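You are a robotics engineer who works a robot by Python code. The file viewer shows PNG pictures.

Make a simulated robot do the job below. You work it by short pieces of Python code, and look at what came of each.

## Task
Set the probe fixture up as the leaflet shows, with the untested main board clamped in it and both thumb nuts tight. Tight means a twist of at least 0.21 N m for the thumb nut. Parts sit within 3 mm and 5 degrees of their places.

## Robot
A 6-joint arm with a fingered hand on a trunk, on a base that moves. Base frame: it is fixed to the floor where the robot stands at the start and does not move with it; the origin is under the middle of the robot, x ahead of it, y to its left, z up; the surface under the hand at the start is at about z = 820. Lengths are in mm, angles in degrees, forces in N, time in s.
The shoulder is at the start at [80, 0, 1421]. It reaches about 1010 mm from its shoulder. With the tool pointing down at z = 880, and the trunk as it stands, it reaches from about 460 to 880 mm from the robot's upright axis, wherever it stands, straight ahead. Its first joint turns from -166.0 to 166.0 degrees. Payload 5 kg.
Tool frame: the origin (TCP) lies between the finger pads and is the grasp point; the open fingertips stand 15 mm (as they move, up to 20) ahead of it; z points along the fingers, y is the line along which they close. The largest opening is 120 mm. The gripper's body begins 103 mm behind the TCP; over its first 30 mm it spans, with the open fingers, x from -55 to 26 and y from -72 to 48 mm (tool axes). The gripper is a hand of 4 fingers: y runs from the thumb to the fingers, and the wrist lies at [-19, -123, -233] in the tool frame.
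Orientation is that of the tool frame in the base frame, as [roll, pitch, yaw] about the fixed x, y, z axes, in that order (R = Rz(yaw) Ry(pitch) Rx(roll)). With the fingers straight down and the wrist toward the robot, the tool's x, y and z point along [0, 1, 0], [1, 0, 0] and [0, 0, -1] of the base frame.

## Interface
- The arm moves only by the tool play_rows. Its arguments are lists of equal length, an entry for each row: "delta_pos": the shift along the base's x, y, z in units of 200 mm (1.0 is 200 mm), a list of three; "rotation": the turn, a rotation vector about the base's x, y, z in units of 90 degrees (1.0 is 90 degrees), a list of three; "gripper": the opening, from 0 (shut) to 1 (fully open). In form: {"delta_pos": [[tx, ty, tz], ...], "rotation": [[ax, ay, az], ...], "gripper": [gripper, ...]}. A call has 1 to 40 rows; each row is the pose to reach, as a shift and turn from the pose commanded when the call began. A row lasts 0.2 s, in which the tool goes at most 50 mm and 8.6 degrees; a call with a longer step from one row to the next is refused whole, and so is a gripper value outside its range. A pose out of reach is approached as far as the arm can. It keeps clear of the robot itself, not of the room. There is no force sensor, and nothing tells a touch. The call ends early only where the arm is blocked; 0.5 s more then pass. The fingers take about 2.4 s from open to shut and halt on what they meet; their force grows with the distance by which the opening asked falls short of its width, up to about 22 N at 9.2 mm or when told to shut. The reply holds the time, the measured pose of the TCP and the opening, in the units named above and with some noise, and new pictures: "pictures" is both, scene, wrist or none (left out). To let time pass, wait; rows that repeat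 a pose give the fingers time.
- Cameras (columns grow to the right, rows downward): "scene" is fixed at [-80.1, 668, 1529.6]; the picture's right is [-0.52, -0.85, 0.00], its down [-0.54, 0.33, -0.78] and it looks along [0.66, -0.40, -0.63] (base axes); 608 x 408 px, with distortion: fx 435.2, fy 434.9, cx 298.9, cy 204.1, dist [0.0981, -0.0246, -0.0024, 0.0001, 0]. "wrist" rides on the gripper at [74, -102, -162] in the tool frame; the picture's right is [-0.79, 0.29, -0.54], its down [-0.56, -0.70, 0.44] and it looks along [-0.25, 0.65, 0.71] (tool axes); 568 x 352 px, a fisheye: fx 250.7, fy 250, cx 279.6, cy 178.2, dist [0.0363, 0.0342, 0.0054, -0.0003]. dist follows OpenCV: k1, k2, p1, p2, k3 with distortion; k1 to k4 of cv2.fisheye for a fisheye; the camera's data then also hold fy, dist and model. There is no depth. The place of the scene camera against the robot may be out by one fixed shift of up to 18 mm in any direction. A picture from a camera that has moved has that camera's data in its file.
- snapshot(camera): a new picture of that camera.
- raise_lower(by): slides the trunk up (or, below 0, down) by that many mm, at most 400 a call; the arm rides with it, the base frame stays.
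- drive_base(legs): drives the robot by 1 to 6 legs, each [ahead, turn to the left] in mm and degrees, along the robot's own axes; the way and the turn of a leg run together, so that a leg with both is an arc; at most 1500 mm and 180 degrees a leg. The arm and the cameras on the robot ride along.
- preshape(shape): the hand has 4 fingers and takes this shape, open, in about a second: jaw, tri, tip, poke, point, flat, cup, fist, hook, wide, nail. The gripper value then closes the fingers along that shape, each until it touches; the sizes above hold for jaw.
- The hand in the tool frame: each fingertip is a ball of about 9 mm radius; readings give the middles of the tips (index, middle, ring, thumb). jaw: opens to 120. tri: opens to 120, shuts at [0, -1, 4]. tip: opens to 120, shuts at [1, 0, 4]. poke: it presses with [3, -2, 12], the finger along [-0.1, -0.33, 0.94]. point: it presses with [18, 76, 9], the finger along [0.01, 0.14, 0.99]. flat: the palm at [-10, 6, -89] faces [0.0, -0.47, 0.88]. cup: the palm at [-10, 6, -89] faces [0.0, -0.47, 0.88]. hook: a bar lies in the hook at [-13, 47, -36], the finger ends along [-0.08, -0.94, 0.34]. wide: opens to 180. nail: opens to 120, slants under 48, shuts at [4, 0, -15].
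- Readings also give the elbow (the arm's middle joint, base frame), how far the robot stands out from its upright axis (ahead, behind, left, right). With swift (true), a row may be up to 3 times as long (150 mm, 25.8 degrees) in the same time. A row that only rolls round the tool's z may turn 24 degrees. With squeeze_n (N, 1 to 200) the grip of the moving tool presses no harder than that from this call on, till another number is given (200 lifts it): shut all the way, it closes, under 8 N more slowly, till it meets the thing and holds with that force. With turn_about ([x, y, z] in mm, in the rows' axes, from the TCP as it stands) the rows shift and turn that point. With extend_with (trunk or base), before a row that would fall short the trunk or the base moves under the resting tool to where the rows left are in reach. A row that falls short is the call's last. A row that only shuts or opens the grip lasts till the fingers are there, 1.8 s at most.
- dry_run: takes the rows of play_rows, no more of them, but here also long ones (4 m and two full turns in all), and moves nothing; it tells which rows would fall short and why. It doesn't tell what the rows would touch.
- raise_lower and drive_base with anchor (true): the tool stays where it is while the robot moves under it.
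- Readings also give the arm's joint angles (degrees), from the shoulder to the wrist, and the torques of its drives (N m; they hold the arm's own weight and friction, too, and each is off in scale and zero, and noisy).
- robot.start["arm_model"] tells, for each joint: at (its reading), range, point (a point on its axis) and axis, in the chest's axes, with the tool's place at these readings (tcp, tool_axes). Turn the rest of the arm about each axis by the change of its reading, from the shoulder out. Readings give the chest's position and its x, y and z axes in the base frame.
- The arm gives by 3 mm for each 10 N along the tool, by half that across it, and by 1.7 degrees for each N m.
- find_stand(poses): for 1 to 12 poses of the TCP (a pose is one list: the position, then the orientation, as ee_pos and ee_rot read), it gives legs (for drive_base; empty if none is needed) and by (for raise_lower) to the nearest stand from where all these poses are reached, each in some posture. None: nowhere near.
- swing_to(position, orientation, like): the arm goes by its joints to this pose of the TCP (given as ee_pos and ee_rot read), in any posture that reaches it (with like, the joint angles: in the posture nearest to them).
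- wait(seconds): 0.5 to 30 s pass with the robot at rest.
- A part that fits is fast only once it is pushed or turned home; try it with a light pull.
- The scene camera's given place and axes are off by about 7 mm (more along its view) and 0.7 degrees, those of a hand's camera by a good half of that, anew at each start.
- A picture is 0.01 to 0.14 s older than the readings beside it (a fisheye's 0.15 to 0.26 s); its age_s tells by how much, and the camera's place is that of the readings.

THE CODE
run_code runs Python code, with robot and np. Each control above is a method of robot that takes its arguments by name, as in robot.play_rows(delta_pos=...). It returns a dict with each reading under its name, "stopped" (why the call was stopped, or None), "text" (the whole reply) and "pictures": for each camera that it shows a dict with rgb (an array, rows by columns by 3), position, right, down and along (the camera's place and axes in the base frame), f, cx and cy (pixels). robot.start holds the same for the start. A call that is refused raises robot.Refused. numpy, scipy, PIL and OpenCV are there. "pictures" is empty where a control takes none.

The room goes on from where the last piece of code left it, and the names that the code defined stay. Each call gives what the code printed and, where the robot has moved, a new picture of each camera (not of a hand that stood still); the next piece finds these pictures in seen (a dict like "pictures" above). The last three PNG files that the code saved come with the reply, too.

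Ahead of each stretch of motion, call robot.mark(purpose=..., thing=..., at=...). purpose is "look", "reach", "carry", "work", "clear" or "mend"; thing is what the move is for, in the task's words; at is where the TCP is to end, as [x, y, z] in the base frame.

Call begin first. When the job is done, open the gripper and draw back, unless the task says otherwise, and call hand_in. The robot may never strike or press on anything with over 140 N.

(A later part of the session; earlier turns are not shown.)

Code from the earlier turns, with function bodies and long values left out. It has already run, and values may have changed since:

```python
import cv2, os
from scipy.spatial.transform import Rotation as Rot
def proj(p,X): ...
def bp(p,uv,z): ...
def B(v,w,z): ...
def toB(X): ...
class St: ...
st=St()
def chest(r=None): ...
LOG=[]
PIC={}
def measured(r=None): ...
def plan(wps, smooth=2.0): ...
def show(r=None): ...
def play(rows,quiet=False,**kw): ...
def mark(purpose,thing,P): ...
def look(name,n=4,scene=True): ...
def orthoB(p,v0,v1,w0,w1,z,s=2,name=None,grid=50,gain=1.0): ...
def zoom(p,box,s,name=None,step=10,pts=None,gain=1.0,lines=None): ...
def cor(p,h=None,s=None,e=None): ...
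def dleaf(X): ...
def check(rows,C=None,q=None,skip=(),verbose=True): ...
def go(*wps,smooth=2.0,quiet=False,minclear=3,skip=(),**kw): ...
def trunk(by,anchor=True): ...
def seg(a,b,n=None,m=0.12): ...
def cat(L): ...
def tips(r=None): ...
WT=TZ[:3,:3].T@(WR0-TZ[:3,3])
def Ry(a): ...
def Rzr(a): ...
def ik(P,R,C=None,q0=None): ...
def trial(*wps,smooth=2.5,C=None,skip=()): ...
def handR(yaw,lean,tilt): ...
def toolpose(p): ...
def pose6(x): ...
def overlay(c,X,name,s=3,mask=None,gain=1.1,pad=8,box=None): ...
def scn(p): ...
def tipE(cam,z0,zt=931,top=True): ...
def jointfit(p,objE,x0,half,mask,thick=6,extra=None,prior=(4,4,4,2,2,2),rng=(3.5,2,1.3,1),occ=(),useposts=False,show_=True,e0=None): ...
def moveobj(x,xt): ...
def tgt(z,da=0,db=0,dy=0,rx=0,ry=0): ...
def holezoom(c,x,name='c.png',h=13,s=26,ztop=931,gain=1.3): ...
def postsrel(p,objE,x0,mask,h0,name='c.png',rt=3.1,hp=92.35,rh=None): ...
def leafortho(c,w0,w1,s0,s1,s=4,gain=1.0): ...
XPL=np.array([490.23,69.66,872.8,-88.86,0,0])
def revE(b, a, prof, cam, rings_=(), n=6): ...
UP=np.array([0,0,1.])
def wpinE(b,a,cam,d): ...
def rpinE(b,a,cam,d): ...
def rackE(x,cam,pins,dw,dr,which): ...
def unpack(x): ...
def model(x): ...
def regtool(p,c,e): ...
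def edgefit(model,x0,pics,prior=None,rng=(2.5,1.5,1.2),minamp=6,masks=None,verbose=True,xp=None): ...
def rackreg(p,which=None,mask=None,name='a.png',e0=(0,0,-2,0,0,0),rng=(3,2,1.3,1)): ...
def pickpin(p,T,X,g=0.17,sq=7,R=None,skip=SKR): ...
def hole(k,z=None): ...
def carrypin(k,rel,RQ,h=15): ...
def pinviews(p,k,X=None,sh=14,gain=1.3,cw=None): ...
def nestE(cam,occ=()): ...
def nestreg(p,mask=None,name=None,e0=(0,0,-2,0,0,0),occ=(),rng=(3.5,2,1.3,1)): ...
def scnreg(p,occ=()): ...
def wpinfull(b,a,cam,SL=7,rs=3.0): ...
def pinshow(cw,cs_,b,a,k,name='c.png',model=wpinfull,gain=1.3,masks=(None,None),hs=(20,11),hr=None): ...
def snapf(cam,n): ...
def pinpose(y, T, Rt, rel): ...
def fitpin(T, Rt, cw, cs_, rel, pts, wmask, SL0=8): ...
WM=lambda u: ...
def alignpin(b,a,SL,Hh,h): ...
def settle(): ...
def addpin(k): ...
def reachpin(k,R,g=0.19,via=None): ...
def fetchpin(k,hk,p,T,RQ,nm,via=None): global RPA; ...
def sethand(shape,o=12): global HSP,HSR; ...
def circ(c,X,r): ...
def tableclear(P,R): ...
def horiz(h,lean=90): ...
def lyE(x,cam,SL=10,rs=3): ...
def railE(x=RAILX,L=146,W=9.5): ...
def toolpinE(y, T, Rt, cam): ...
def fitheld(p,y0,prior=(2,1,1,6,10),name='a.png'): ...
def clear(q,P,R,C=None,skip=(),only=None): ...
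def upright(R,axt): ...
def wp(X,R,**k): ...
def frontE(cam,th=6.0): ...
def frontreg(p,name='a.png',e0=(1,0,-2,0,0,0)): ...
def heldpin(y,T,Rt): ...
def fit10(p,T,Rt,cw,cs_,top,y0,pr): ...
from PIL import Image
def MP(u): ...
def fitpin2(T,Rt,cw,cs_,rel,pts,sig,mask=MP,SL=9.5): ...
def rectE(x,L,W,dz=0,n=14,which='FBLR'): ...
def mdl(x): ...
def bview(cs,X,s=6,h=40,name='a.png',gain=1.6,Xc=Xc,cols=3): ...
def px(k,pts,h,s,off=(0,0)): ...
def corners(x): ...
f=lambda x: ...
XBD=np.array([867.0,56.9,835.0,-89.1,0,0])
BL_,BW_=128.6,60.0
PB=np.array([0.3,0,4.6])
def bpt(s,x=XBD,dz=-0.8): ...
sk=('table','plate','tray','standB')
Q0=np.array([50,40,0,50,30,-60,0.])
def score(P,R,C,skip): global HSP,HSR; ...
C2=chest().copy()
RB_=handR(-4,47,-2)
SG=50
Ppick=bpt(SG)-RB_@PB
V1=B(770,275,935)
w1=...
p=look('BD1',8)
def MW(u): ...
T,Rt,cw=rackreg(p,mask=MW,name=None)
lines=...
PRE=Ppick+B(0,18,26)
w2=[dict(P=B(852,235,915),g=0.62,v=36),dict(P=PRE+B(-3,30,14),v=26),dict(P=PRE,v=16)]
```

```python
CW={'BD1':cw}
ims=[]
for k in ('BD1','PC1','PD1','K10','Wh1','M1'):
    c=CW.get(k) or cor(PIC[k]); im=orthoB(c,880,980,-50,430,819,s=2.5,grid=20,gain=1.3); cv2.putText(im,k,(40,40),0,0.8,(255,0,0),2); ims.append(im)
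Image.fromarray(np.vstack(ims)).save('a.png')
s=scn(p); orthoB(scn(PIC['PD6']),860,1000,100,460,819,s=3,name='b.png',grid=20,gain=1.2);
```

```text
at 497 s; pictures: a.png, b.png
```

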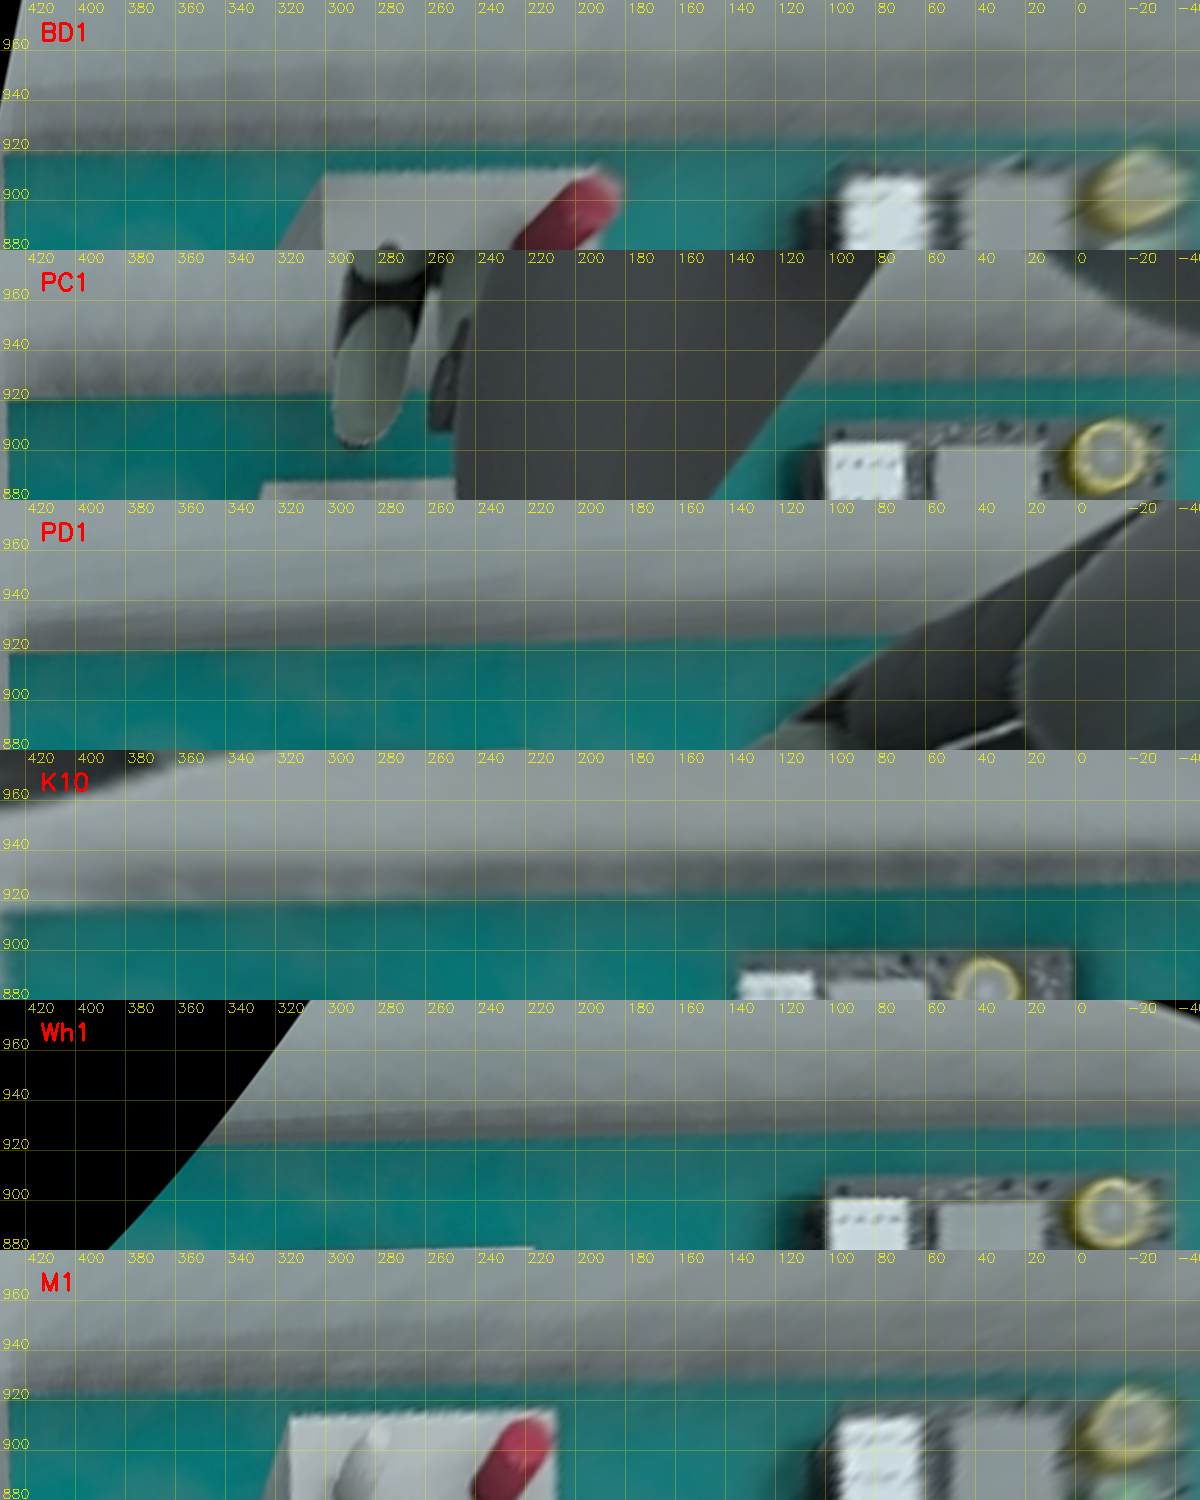

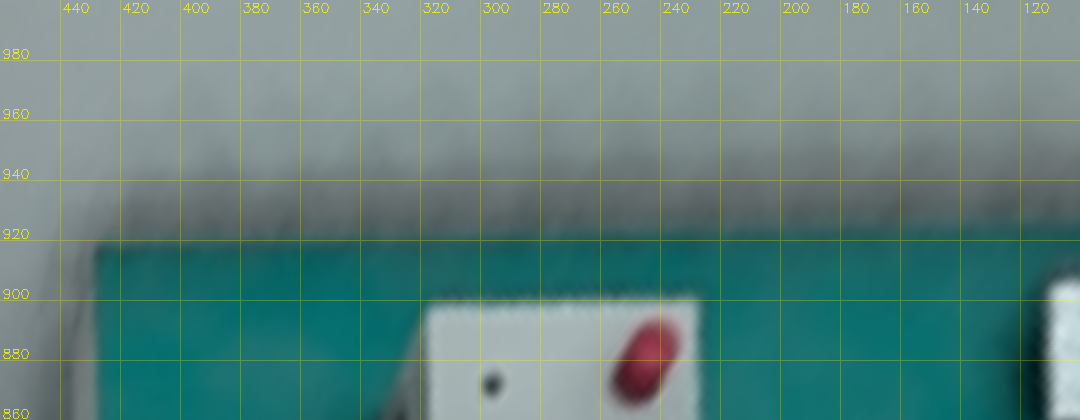

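```python
WALL=938.5; sethand('tip',68)
OFF=B(2.0,-0.5,-1.2)
PRE=Ppick+B(-1.5,18,24)-OFF
w2=[dict(P=B(848,235,915),g=0.60,v=34),dict(P=PRE+B(-4,30,14),v=24),dict(P=PRE,v=14)]
go(*w2,smooth=2.2,skip=sk); settle(); tips()
p=look('BD2',8)
Image.fromarray(p['rgb']).resize((1136,704),Image.LANCZOS).save('w.png')
Image.fromarray(zoom(p['scene'],(60,110,300,290),5)).save('s.png')
```

```text
rows 11 ik err 0 joint margin 26.6 max dq 10.7 q end [ 40.7  61.2   0.   33.7 -52.1 -66.9   8.3] 
  near: {'leaf': (25.2, 38, 10), 'sL': (18.5, 19, 10), 'wall': (8.5, 24, 10)}
t 499.8 bench [864.  129.5 862. ] err [ 1.2  1.  -0.8] [-0.3  0.2 -0. ] w 74.3 q [40.6, 61.7, 0.0, 32.7, -52.5, -66.7, 8.8] stopped None
tips [ 0.4 45.   5. ] [  0.2 -47.2   4.2] mid [ 0.3 -1.1  4.6] gap 74.2 width 74.3
at 500 s; pictures: scene, wrist, w.png, s.png
```

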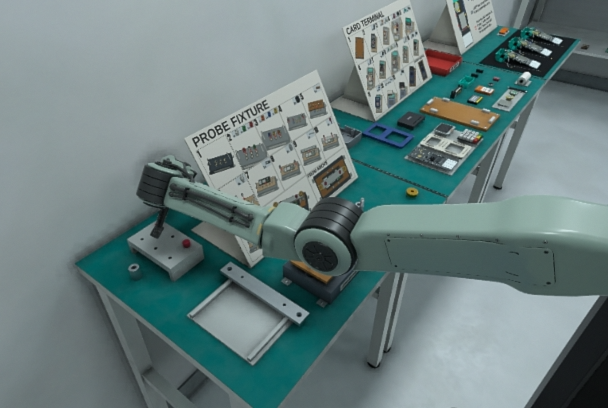

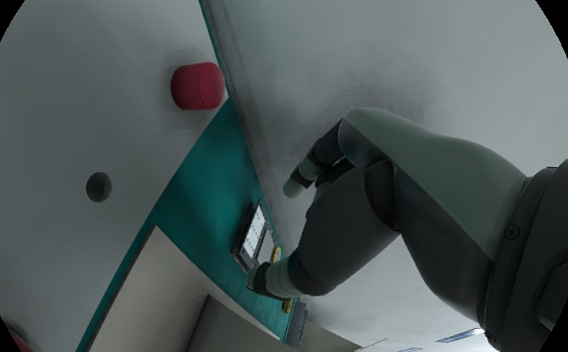

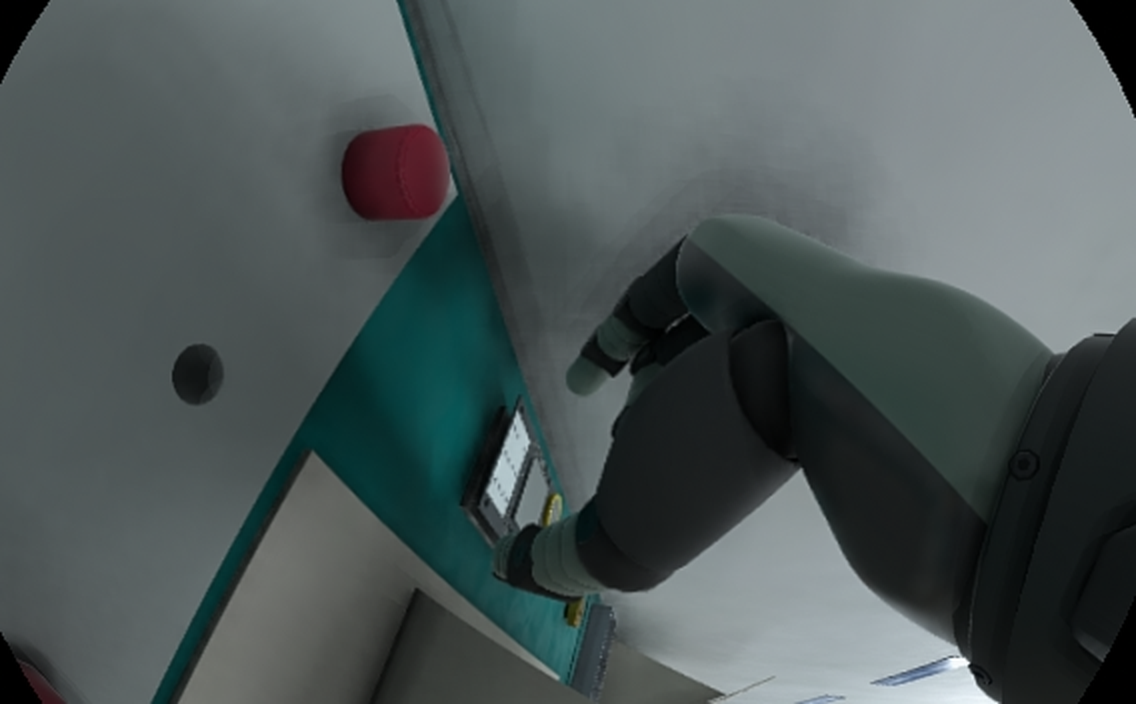

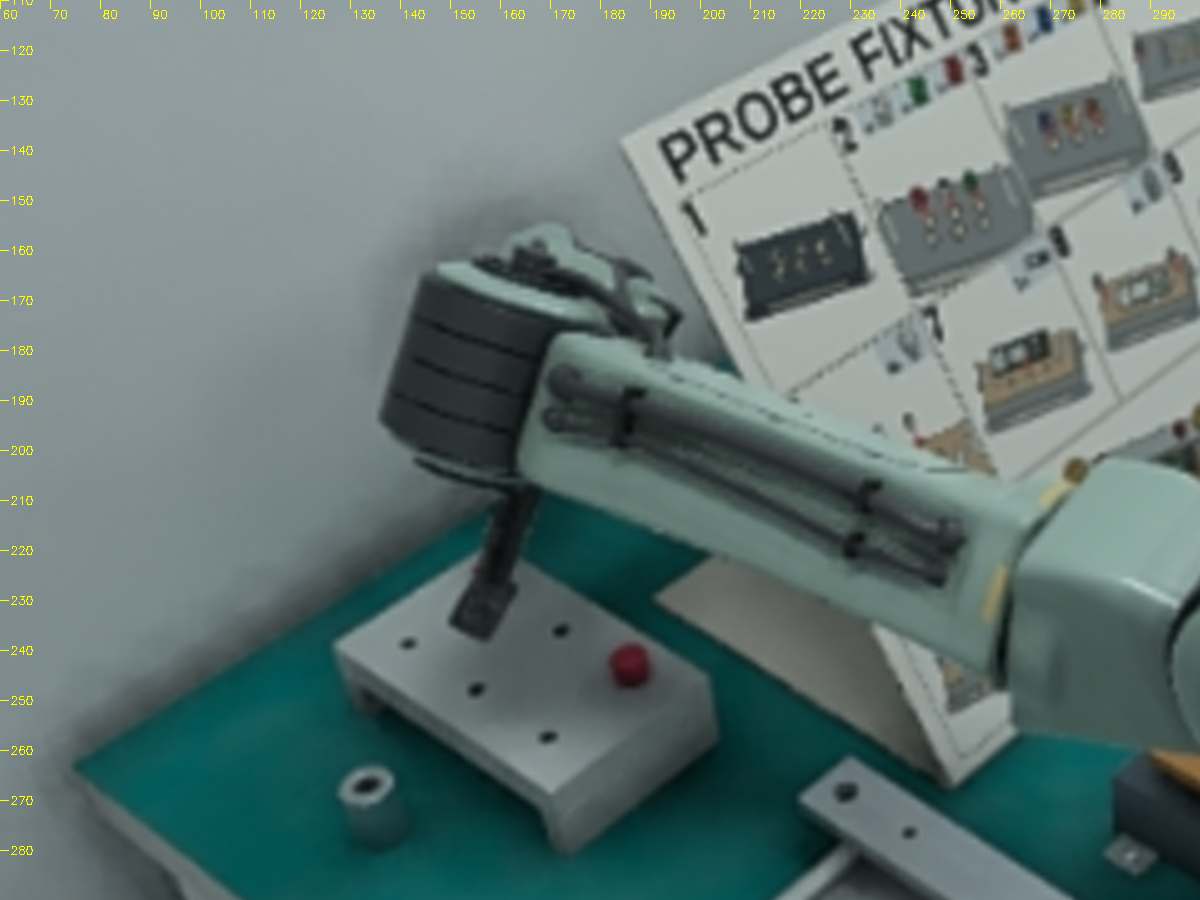

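```python
def armframes(q,P,R,C=None):
    C=chest() if C is None else C
    A=C[:3,:3]@Rzr(-np.radians(q[0]))@Ry(-np.radians(q[1]+q[3]))@Rzr(-np.radians(q[4])); W=P+R@WT
    return W,A     # A[:,2] points back along the forearm, A[:,1] is the wrist's bend axis
def armpts(q,P,R,C=None,r=39,h=45,fx=33,fy=42):
    W,A=armframes(q,P,R,C); t=np.linspace(0,2*np.pi,40,endpoint=False)
    cyl=np.array([[r*np.cos(a),y,r*np.sin(a)] for y in (-h,0,h) for a in t])
    box=np.array([[sx*fx,sy*fy,z] for sx in (-1,0,1) for sy in (-1,0,1) if (sx or sy) for z in np.linspace(30,230,21)])
    return W+cyl@A.T,W+box@A.T
q=np.array(st.r['joint angles']); Pm,Rm=measured()
cy,bx=armpts(q,Pm,Rm); s=scn(p)
im=zoom(s,(120,130,290,260),7,pts=None)
for X,col in ((cy,(255,0,255)),(bx,(255,255,0))):
    for u in proj(s,X): cv2.circle(im,(int((u[0]-120)*7),int((u[1]-130)*7)),2,col,-1)
Image.fromarray(im).save('s.png')
print('now',dleaf(toB(cy)).min(),dleaf(toB(bx)).min())
qf,e=ik(Ppick,RB_); cy,bx=armpts(qf,Ppick,RB_); print('final',dleaf(toB(cy)).min(),dleaf(toB(bx)).min(),toB(armframes(qf,Ppick,RB_)[0]))
c=cor(p); zoom(c,(222,175,302,290),9,'a.png',gain=1.6,pts=proj(c,corners([*XBD[:4],BL_,BW_])));
```

```text
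now 26.815757443213585 30.894044864983055
final 7.804639112678368 8.629351519004347 [ 746.4  272.7 1007.7]
at 500 s; pictures: s.png, a.png
```

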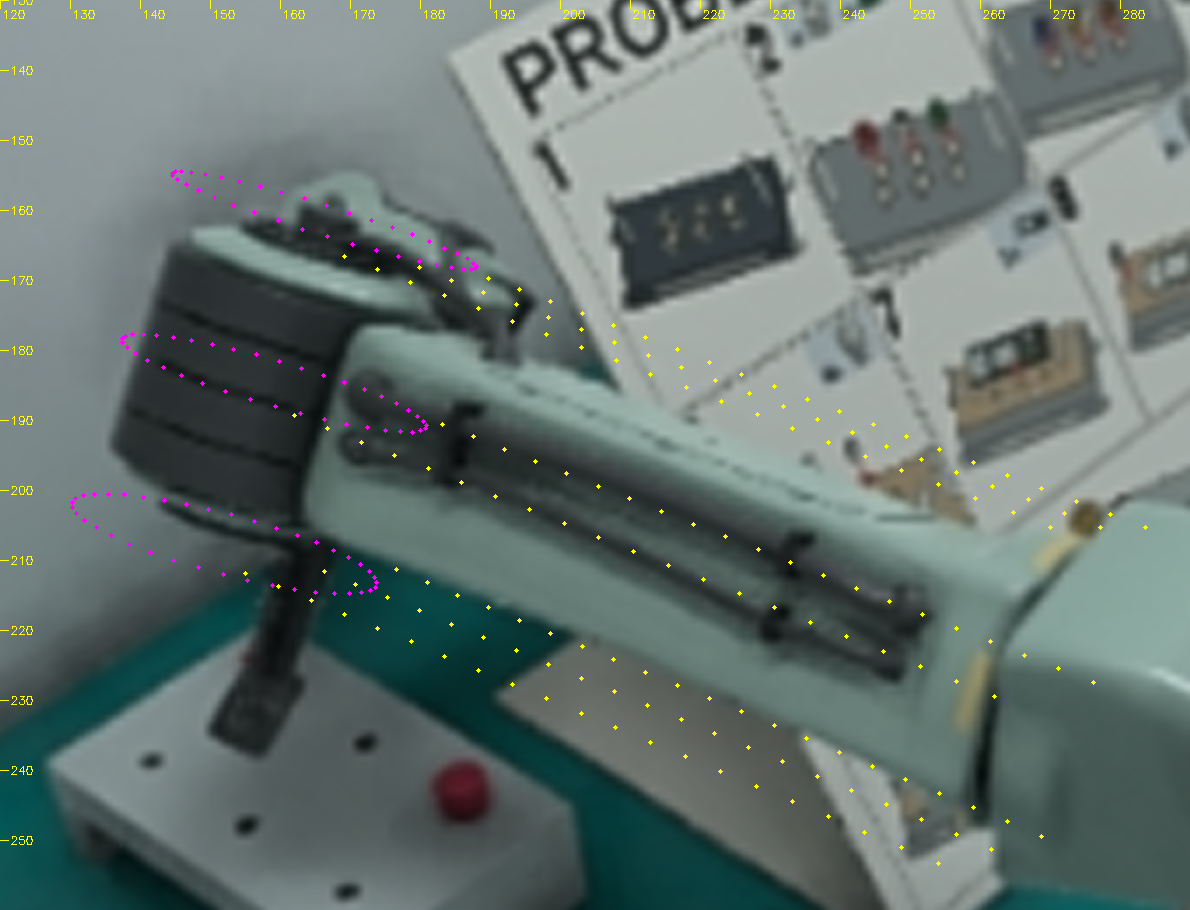

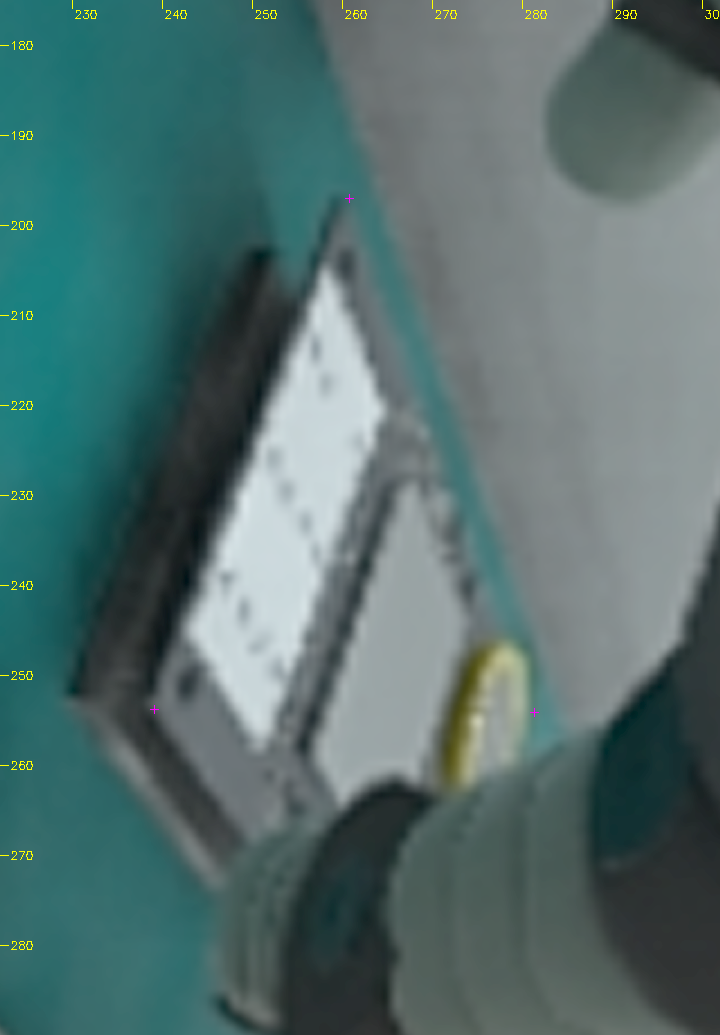

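```python
def MB2(u):
    u=np.atleast_2d(u); return (u[:,1]<258)|((u[:,1]<265)&(u[:,0]<255))
def boardE(x,L=None,W=None,parts='FBL'):
    P,R=pose6(x); L=L or BL_; W=W or BW_; c=lambda a,b,dz=0:P+R@np.array([a,b,dz]); E=[]
    if 'F' in parts: E.append(seg(c(-L/2,-W/2),c(L/2,-W/2),50))
    if 'B' in parts: E.append(seg(c(-L/2,W/2),c(L/2-45,W/2),30))
    if 'L' in parts: E+= [seg(c(-L/2,-W/2),c(-L/2,-W/2+8),5),seg(c(-L/2,W/2-5),c(-L/2,W/2),5)]
    return cat(E)
T,Rt=toolpose(p)
x=edgefit(lambda x:[boardE([*x,0,0])],XBD[:4],[c],[2,2,2,.3],rng=(1.2,1,.8),masks=[MB2],minamp=3)
print('tcp(pose) minus cmd',toB(T-st.P))
overlay(c,boardE([*x,0,0])[0],'a.png',10,MB2,gain=1.6)
f=np.array(st.r['fingertips']); print('index',toB(T+Rt@f[0]),'thumb',toB(T+Rt@f[3]))
try:
    T2,Rt2,cw2=rackreg(p,mask=MW,name='b.png',e0=(0,0,-1.5,0,0,0),rng=(5,3,2,1.3))
    x2=edgefit(lambda x:[boardE([*x,0,0])],XBD[:4],[cw2],[2,2,2,.3],rng=(2,1.2,1,.8),masks=[MB2],minamp=3)
except Exception as e: print(e)
```

```text
fit [867.3, 56.4, 834.37, -89.24] n [40] mad px 0.11
tcp(pose) minus cmd [ 2.  -1.1  0.3]
index [909.7 122.  860.5] thumb [817.6 126.6 858.9]
fit [0.84, 0.73, -1.99, -0.04, 0.0, -0.01] n [78] mad px 0.06
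tcp registered [865.8 127.8 861.2] minus cmd [ 3.  -0.8 -1.6]
fit [867.62, 54.69, 833.29, -89.22] n [36] mad px 0.14
at 500 s; pictures: a.png
```

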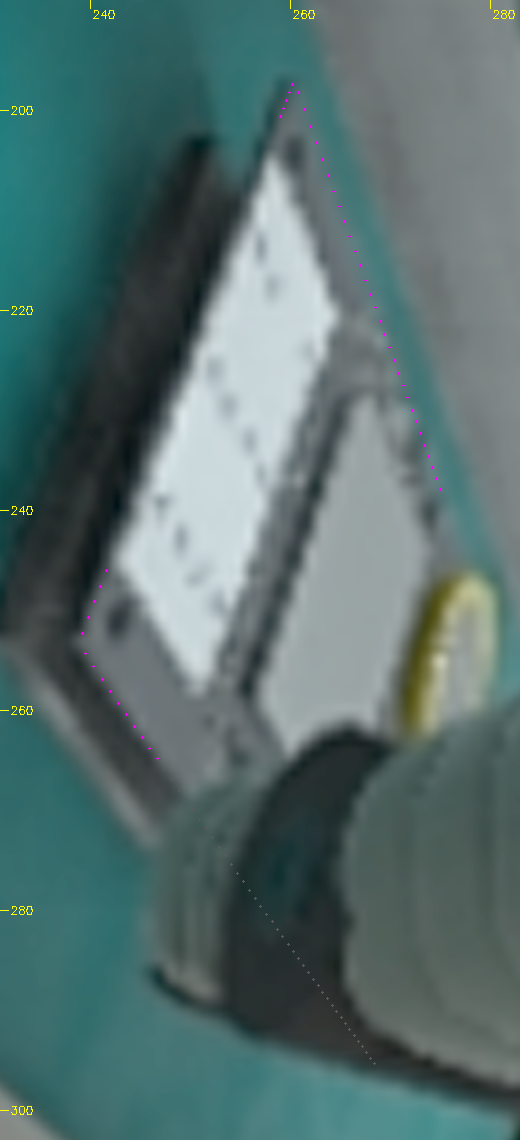

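```python
R1=handR(-4,47,-1.6); sethand('tip',70)
mid=T+Rt@((f[0]+f[3])/2); want=bpt(SG,np.r_[x,0,0],dz=-1.9)+B(-0.5,0,0)
G=st.P+(want-mid); print(toB(G-st.P))
go(dict(P=G+B(0,3,9),R=R1,v=10),dict(P=G,v=5),smooth=1.3,skip=sk,minclear=1); settle(); tips(); print(st.r['joint torques'])
p=look('BD3',8); c=cor(p); T,Rt=toolpose(p); f=np.array(st.r['fingertips'])
print('index',toB(T+Rt@f[0]),'thumb',toB(T+Rt@f[3]))
def ballpts(c,X,r=9,n=30):
    d=X-c['position']; d/=np.linalg.norm(d); e1=np.cross(d,UP); e1/=np.linalg.norm(e1); e2=np.cross(d,e1); t=np.linspace(0,2*np.pi,n)
    return proj(c,X+r*(np.cos(t)[:,None]*e1+np.sin(t)[:,None]*e2))
zoom(c,(235,165,325,300),8,'a.png',gain=1.6,pts=proj(c,corners([*x,BL_,BW_])),lines=[ballpts(c,T+Rt@f[0]),ballpts(c,T+Rt@f[3])]);
```

```text
[  2.5 -17.9 -27.2]
rows 6 ik err 0 joint margin 24.9 max dq 2.0 q end [ 42.1  62.3   0.   26.9 -53.7 -62.7  12.4] 
  near: {'leaf': (12.2, 16, 5), 'sL': (9.3, 21, 5), 'wall': (5.5, 24, 3), 'rack': (12.0, 40, 5), 'pin4': (13.6, 40, 5)}
t 502.5 bench [865.9 112.4 836.2] err [0.6 1.8 0.7] [-0.2 -0.1  0.2] w 74.3 q [42.0, 61.8, 0.0, 27.9, -53.8, -62.7, 12.0] stopped None
tips [ 0.4 45.   5. ] [  0.2 -47.2   4.2] mid [ 0.3 -1.1  4.6] gap 74.2 width 74.3
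[1.26, 35.03, 1.15, 9.23, -1.62, 0.7, -0.02]
index [912.2 103.6 832.2] thumb [820.1 108.2 831. ]
at 503 s; pictures: scene, wrist, a.png
```

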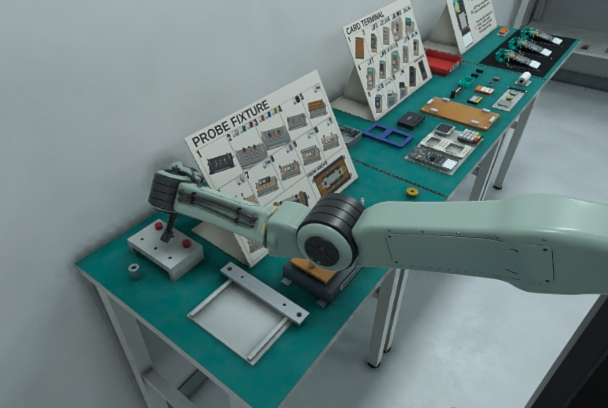

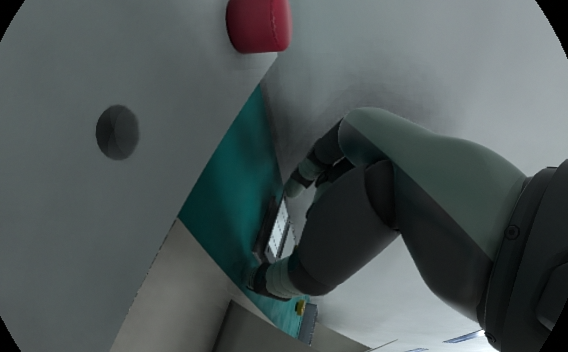

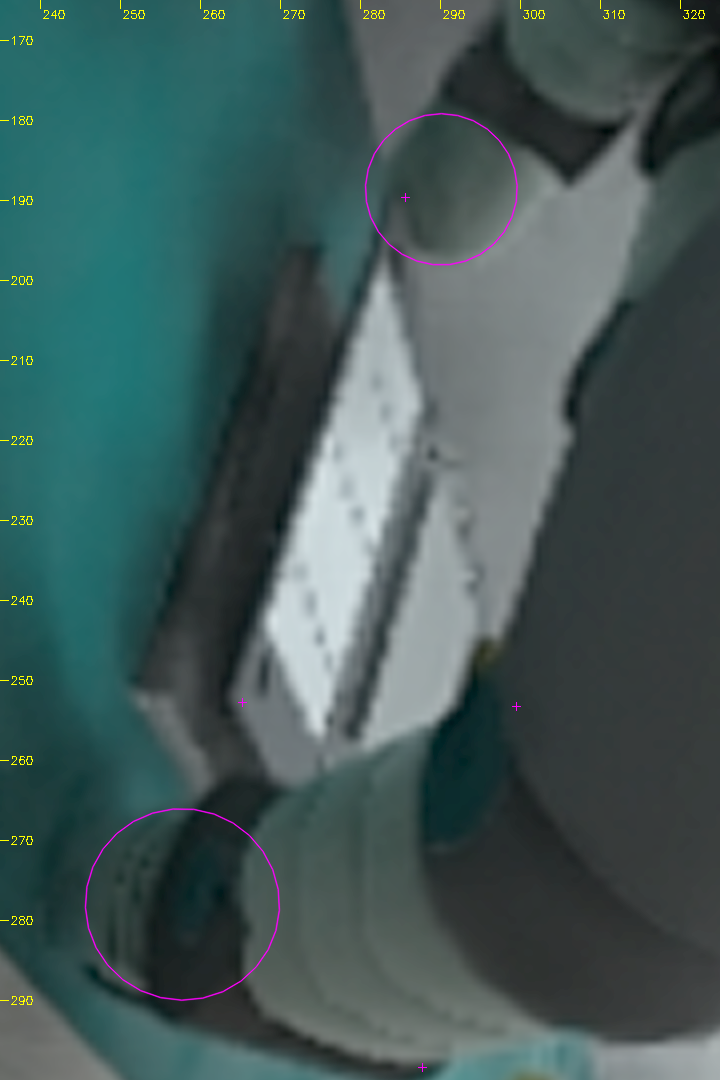

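```python
def keyE(x,k):
    # keypad sheet: x0,x1,y0,y1 in board axes, height
    P,R=pose6(x); c=lambda a,b:P+R@np.array([a,b,k[4]])
    return cat([seg(c(k[0],k[2]),c(k[0],k[3]),20),seg(c(k[1],k[2]),c(k[1],k[3]),20),seg(c(k[0],k[2]),c(k[1],k[2]),10),seg(c(k[0],k[3]),c(k[1],k[3]),10)])
c2=cor(PIC['BD2']); XB2=np.r_[x,0,0]
P_,R_=pose6(XB2)
kc=[R_.T@(bp(c2,np.array([u]),x[2]+0.5)[0]-P_) if np.ndim(bp(c2,np.array([u]),x[2]+0.5))>1 else R_.T@(bp(c2,np.array([u]),x[2]+0.5)-P_) for u in ((258.3,203.5),(242.6,245.3),(251,258.8),(265,220.5))]; print(np.round(kc,1))
k0=[np.mean([kc[0][0],kc[1][0]]),np.mean([kc[2][0],kc[3][0]]),np.mean([kc[1][1],kc[2][1]]),np.mean([kc[0][1],kc[3][1]]),0.5]
KP=edgefit(lambda k:[keyE(XB2,k)],k0,[c2],[2,2,2,2,.05],rng=(1.2,1),minamp=5)
x3=edgefit(lambda x:[cat([keyE([*x,0,0],KP),boardE([*x,0,0],parts='FL')])],x,[c],[1,1,2,.2],rng=(2,1.2,1),masks=[MB2],minamp=4)
overlay(c,cat([keyE([*x3,0,0],KP),boardE([*x3,0,0])])[0],'a.png',10,MB2,gain=1.6)
P_,R_=pose6([*x3,0,0]); print('index in board',R_.T@(T+Rt@f[0]-P_),'thumb',R_.T@(T+Rt@f[3]-P_))
```

```text
[[-64.4  22.1   0.5]
 [-63.9 -22.    0.5]
 [-35.6 -21.9   0.5]
 [-34.   22.6   0.5]]
fit [-63.77, -35.34, -21.69, 21.93, 0.5] n [60] mad px 0.12
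fit [867.53, 56.89, 833.5, -89.2] n [70] mad px 0.13
index in board [-46.1  45.3  -1.3] thumb [-52.  -46.7  -2.6]
at 503 s; pictures: a.png
```

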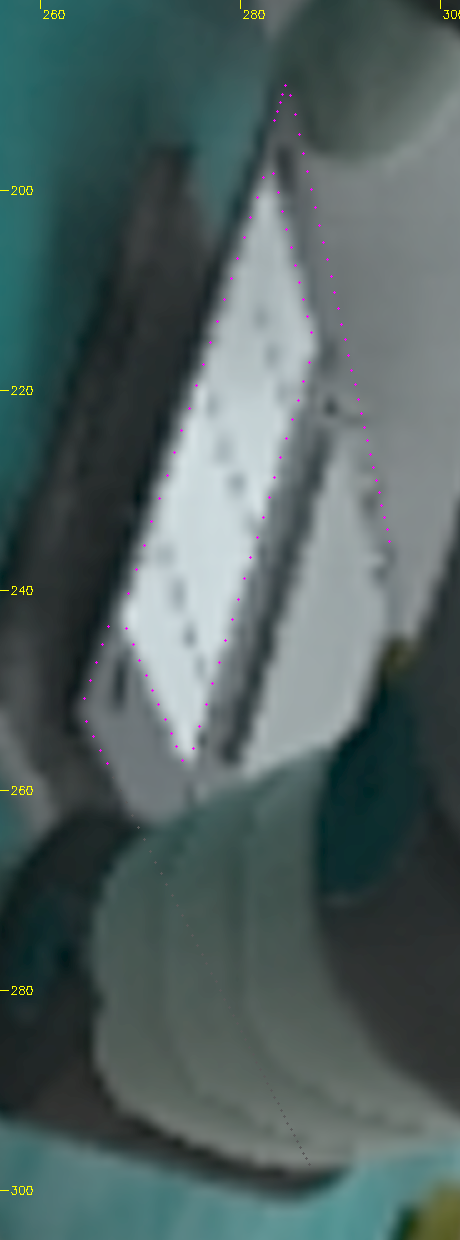

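```python
P1=st.P+B(0.5,0,-0.8)
play([(P1,st.R.copy(),st.g),(P1,st.R.copy(),0.0)],squeeze_n=13); tips(); print(st.r['joint torques']); settle(); tips()
def boardfit(nm,x0,prior=(1,1,1.5,1,2,3),mask=MB2,show_=True,rng=(2,1.2,1),c=None,TR=None):
    p=PIC[nm]; c=c or cor(p); T,Rt=TR or toolpose(p); f=np.array(p['r']['fingertips'])
    x=edgefit(lambda x:[cat([keyE(x,KP),boardE(x,parts='FLB')])],x0,[c],prior,rng=rng,masks=[mask],minamp=4)
    if show_: overlay(c,cat([keyE(x,KP),boardE(x)])[0],'a.png',9,mask,gain=1.6,box=(245,170,325,295))
    P_,R_=pose6(x); print('index in board',R_.T@(T+Rt@f[0]-P_),'thumb',R_.T@(T+Rt@f[3]-P_)); return x
p=look('BD4',8); x4=boardfit('BD4',np.r_[x3,0,0])
```

```text
t 504.5 bench [866.3 110.1 835. ] err [ 0.5 -0.5  0.3] [-0.3 -0.1  0.2] w 54.2 q [42.1, 62.1, 0.0, 27.1, -54.0, -62.4, 12.4] stopped None
tips [ 0.2 34.9  5. ] [ -0.6 -39.1   4.3] mid [-0.2 -2.1  4.7] gap 56.0 width 54.2
[0.96, 34.77, 0.65, 9.22, -1.67, 0.71, 0.03]
tips [ 0.2 34.9  5. ] [ -0.4 -38.9   2.4] mid [-0.1 -2.   3.7] gap 55.8 width 53.6
fit [866.29, 56.03, 833.39, -88.89, -0.33, 0.03] n [76] mad px 0.11
index in board [-46.3  36.6  -1.8] thumb [-52.7 -37.   -1.7]
at 505 s; pictures: scene, wrist, a.png
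```

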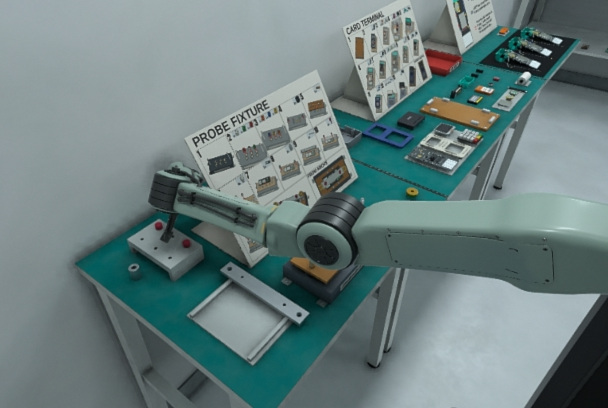

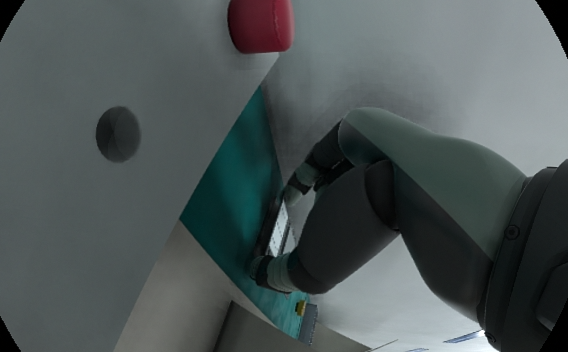

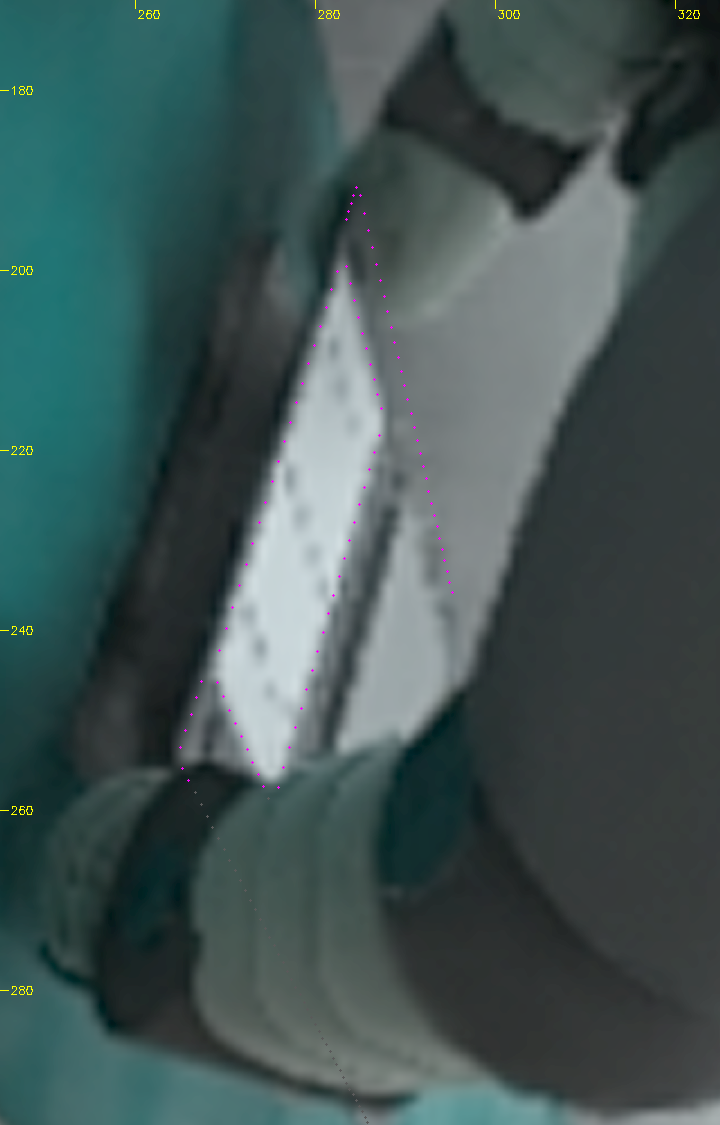

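```python
XN=np.array([XPL[0],XPL[1],874.4,XPL[3],0,0])
mark('carry','main board',bpt(49.5,XN,9))
sethand('tip',58)
go(dict(P=st.P+B(-1,2,14),v=5),smooth=1.3,skip=sk,minclear=1); settle(); tips()
p=look('BD5',8); x5=boardfit('BD5',x4+[-1,2,14,0,0,0],prior=(1,1,2,1,2,6),rng=(3,2,1.2,1))
```

```text
rows 5 ik err 0 joint margin 24.6 max dq 1.3 q end [ 41.9  61.6   0.   30.6 -52.5 -64.7   9.8] 
  near: {'leaf': (12.3, 16, 0), 'sL': (14.7, 21, 0), 'wall': (8.1, 24, 0), 'rack': (12.5, 40, 0), 'pin4': (14.2, 40, 0)}
t 506.4 bench [867.6 113.8 848.8] err [2.8 1.2 0.1] [-0.2 -0.1  0.2] w 53.6 q [41.9, 61.5, 0.0, 30.7, -52.8, -64.4, 9.8] stopped None
tips [ 0.2 34.9  5. ] [  0.2 -38.    3.1] mid [ 0.2 -1.6  4. ] gap 54.9 width 53.6
fit [864.84, 57.91, 842.11, -89.52, -0.64, 8.2] n [82] mad px 0.15
index in board [-47.9  36.8  -0.9] thumb [-53.1 -35.9  -3. ]
at 507 s; pictures: scene, wrist, a.png
```

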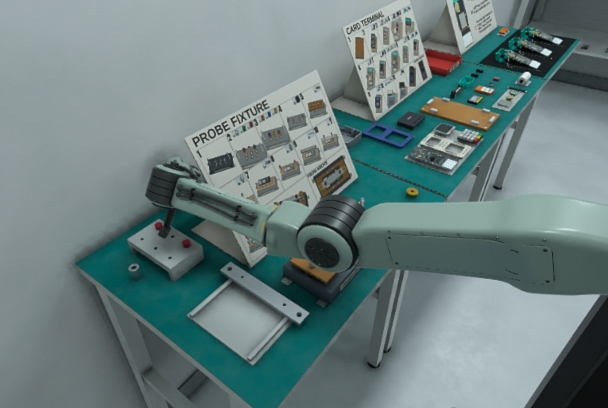

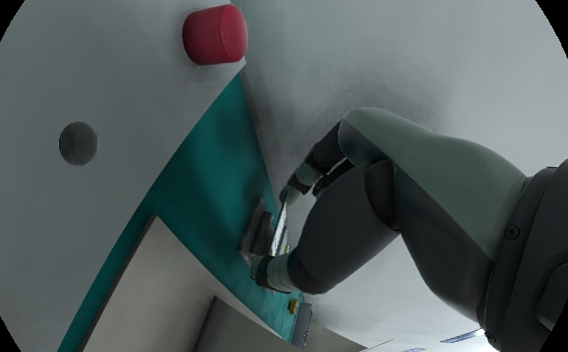

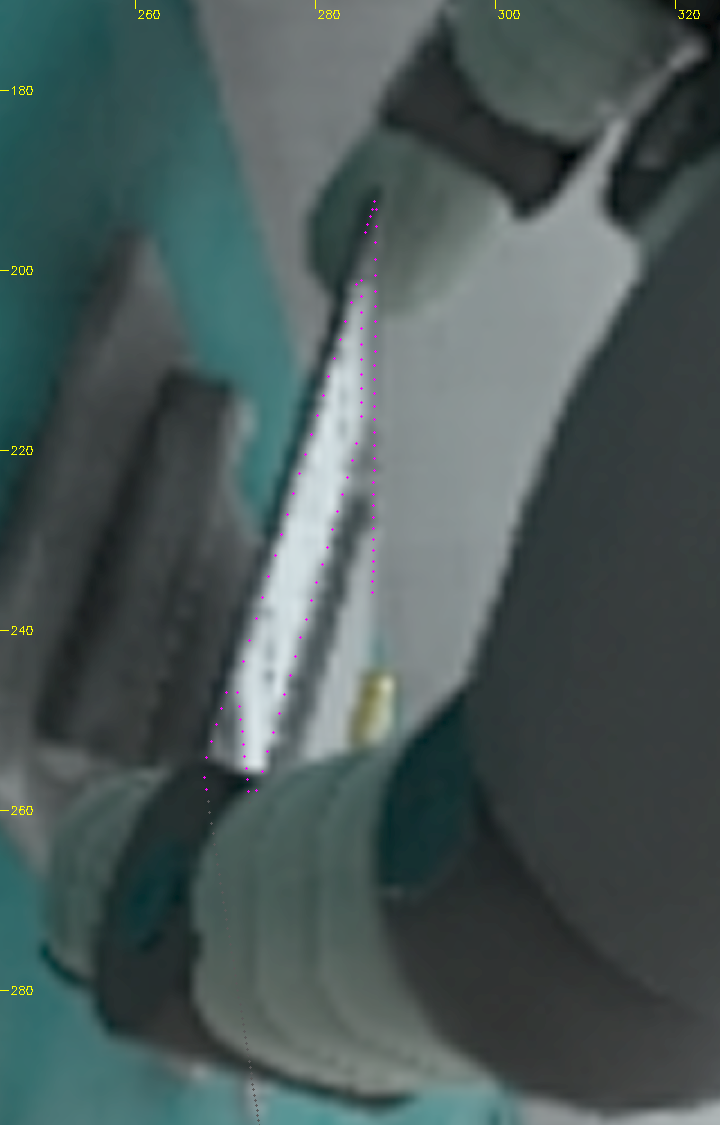

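```python
P1=st.P.copy()
rows=[(P1,st.R.copy(),0.0)]*2+plan([dict(P=P1+B(-1,2,30),v=9)],1.3); check(rows,skip=sk)
play(rows,squeeze_n=21); settle(); tips()
p=look('BD6',8); c=cor(p); T,Rt=toolpose(p); f=np.array(st.r['fingertips'])
def hang(T,Rt,f,th,s=50.5,yaw=-89.3):
    # board pose turned about the line through the two fingertip middles
    a,b=T+Rt@f[0],T+Rt@f[3]; m=(a+b)/2; ax=(a-b)/np.linalg.norm(a-b); P0,R0=pose6([0,0,0,yaw,0,0]); R=Rot.from_rotvec(ax*np.radians(th)).as_matrix()@R0
    return m+R@np.array([s,-0.3,1.8]),R
def bcorn(P,R): return np.array([P+R@[a*BL_/2,b*BW_/2,0] for a,b in ((-1,1),(-1,-1),(1,-1),(1,1),(-1,1))])
def bline(c,P,R):
    C4=bcorn(P,R); return proj(c,np.vstack([np.linspace(C4[i],C4[i+1],15) for i in range(4)]))
zoom(c,(200,160,330,320),6.5,'a.png',gain=1.6,lines=[(bline(c,*hang(T,Rt,f,th)),col) for th,col in ((8,(255,0,255)),(26,(255,255,0)))]);
```

```text
rows 7 ik err 0 joint margin 28.6 max dq 1.8 q end [ 41.7  61.1   0.   36.7 -50.7 -68.3   5.1] 
  near: {'leaf': (12.3, 38, 6), 'sL': (17.6, 21, 0), 'wall': (9.0, 24, 0), 'rack': (25.2, 40, 0), 'pin4': (23.8, 40, 0)}
t 508.7 bench [865.2 114.7 880.1] err [1.4 0.1 1.4] [-0.2 -0.1  0.2] w 0.0 q [41.7, 60.8, 0.0, 37.1, -50.9, -68.1, 5.0] stopped None
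tips [3.  3.9 5. ] [ 0.2 -8.7  3. ] mid [ 1.6 -2.4  4. ] gap -4.9 width 0.0
at 509 s; pictures: scene, wrist, a.png
```

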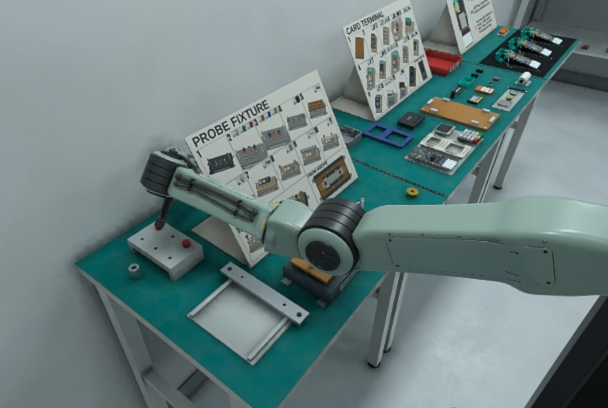

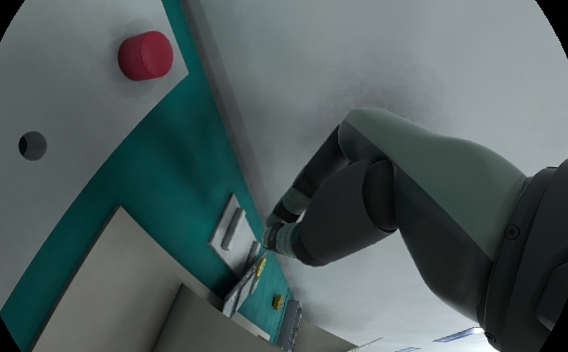

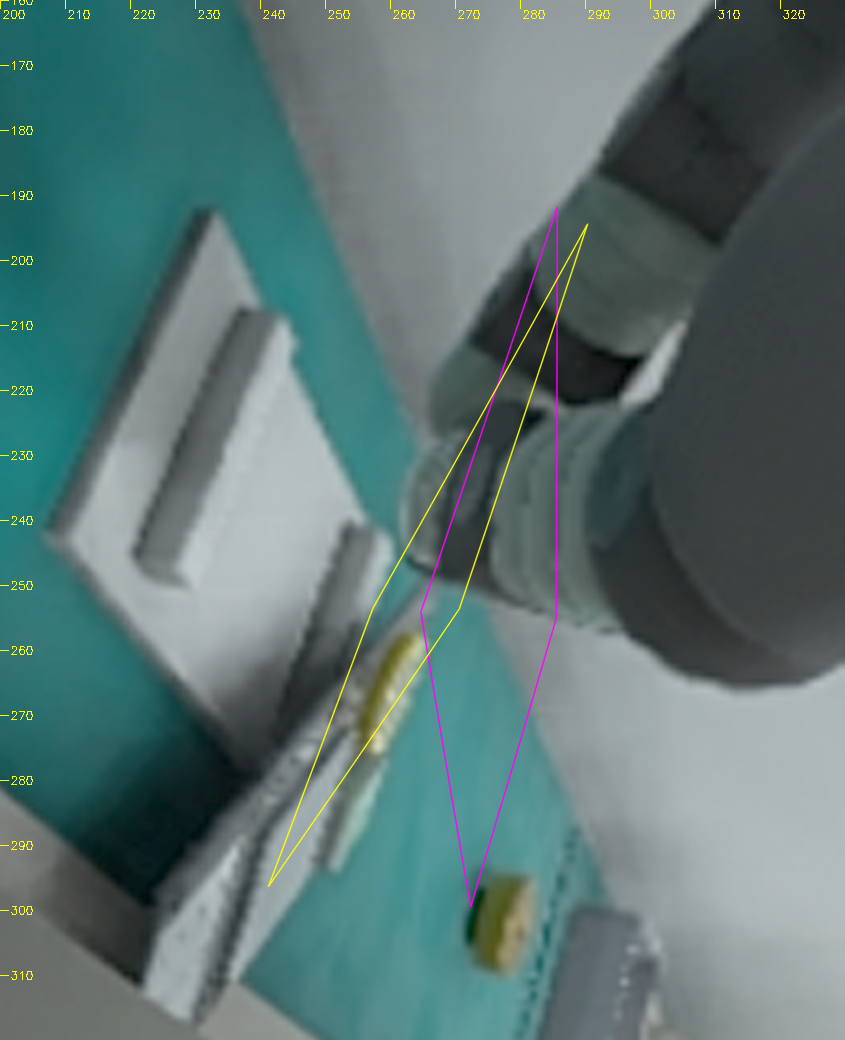

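```python
zoom(c,(170,225,310,352),8,'a.png',gain=1.5)
s=scn(p); zoom(s,(150,150,270,260),9,'s.png',gain=1.2)
print([ (r['time_s'],r['gripper_width']) for r in LOG[-4:]])
```

```text
[(502.5, 74.3), (504.5, 54.2), (506.4, 53.6), (508.7, 0.0)]
at 509 s; pictures: a.png, s.png
```

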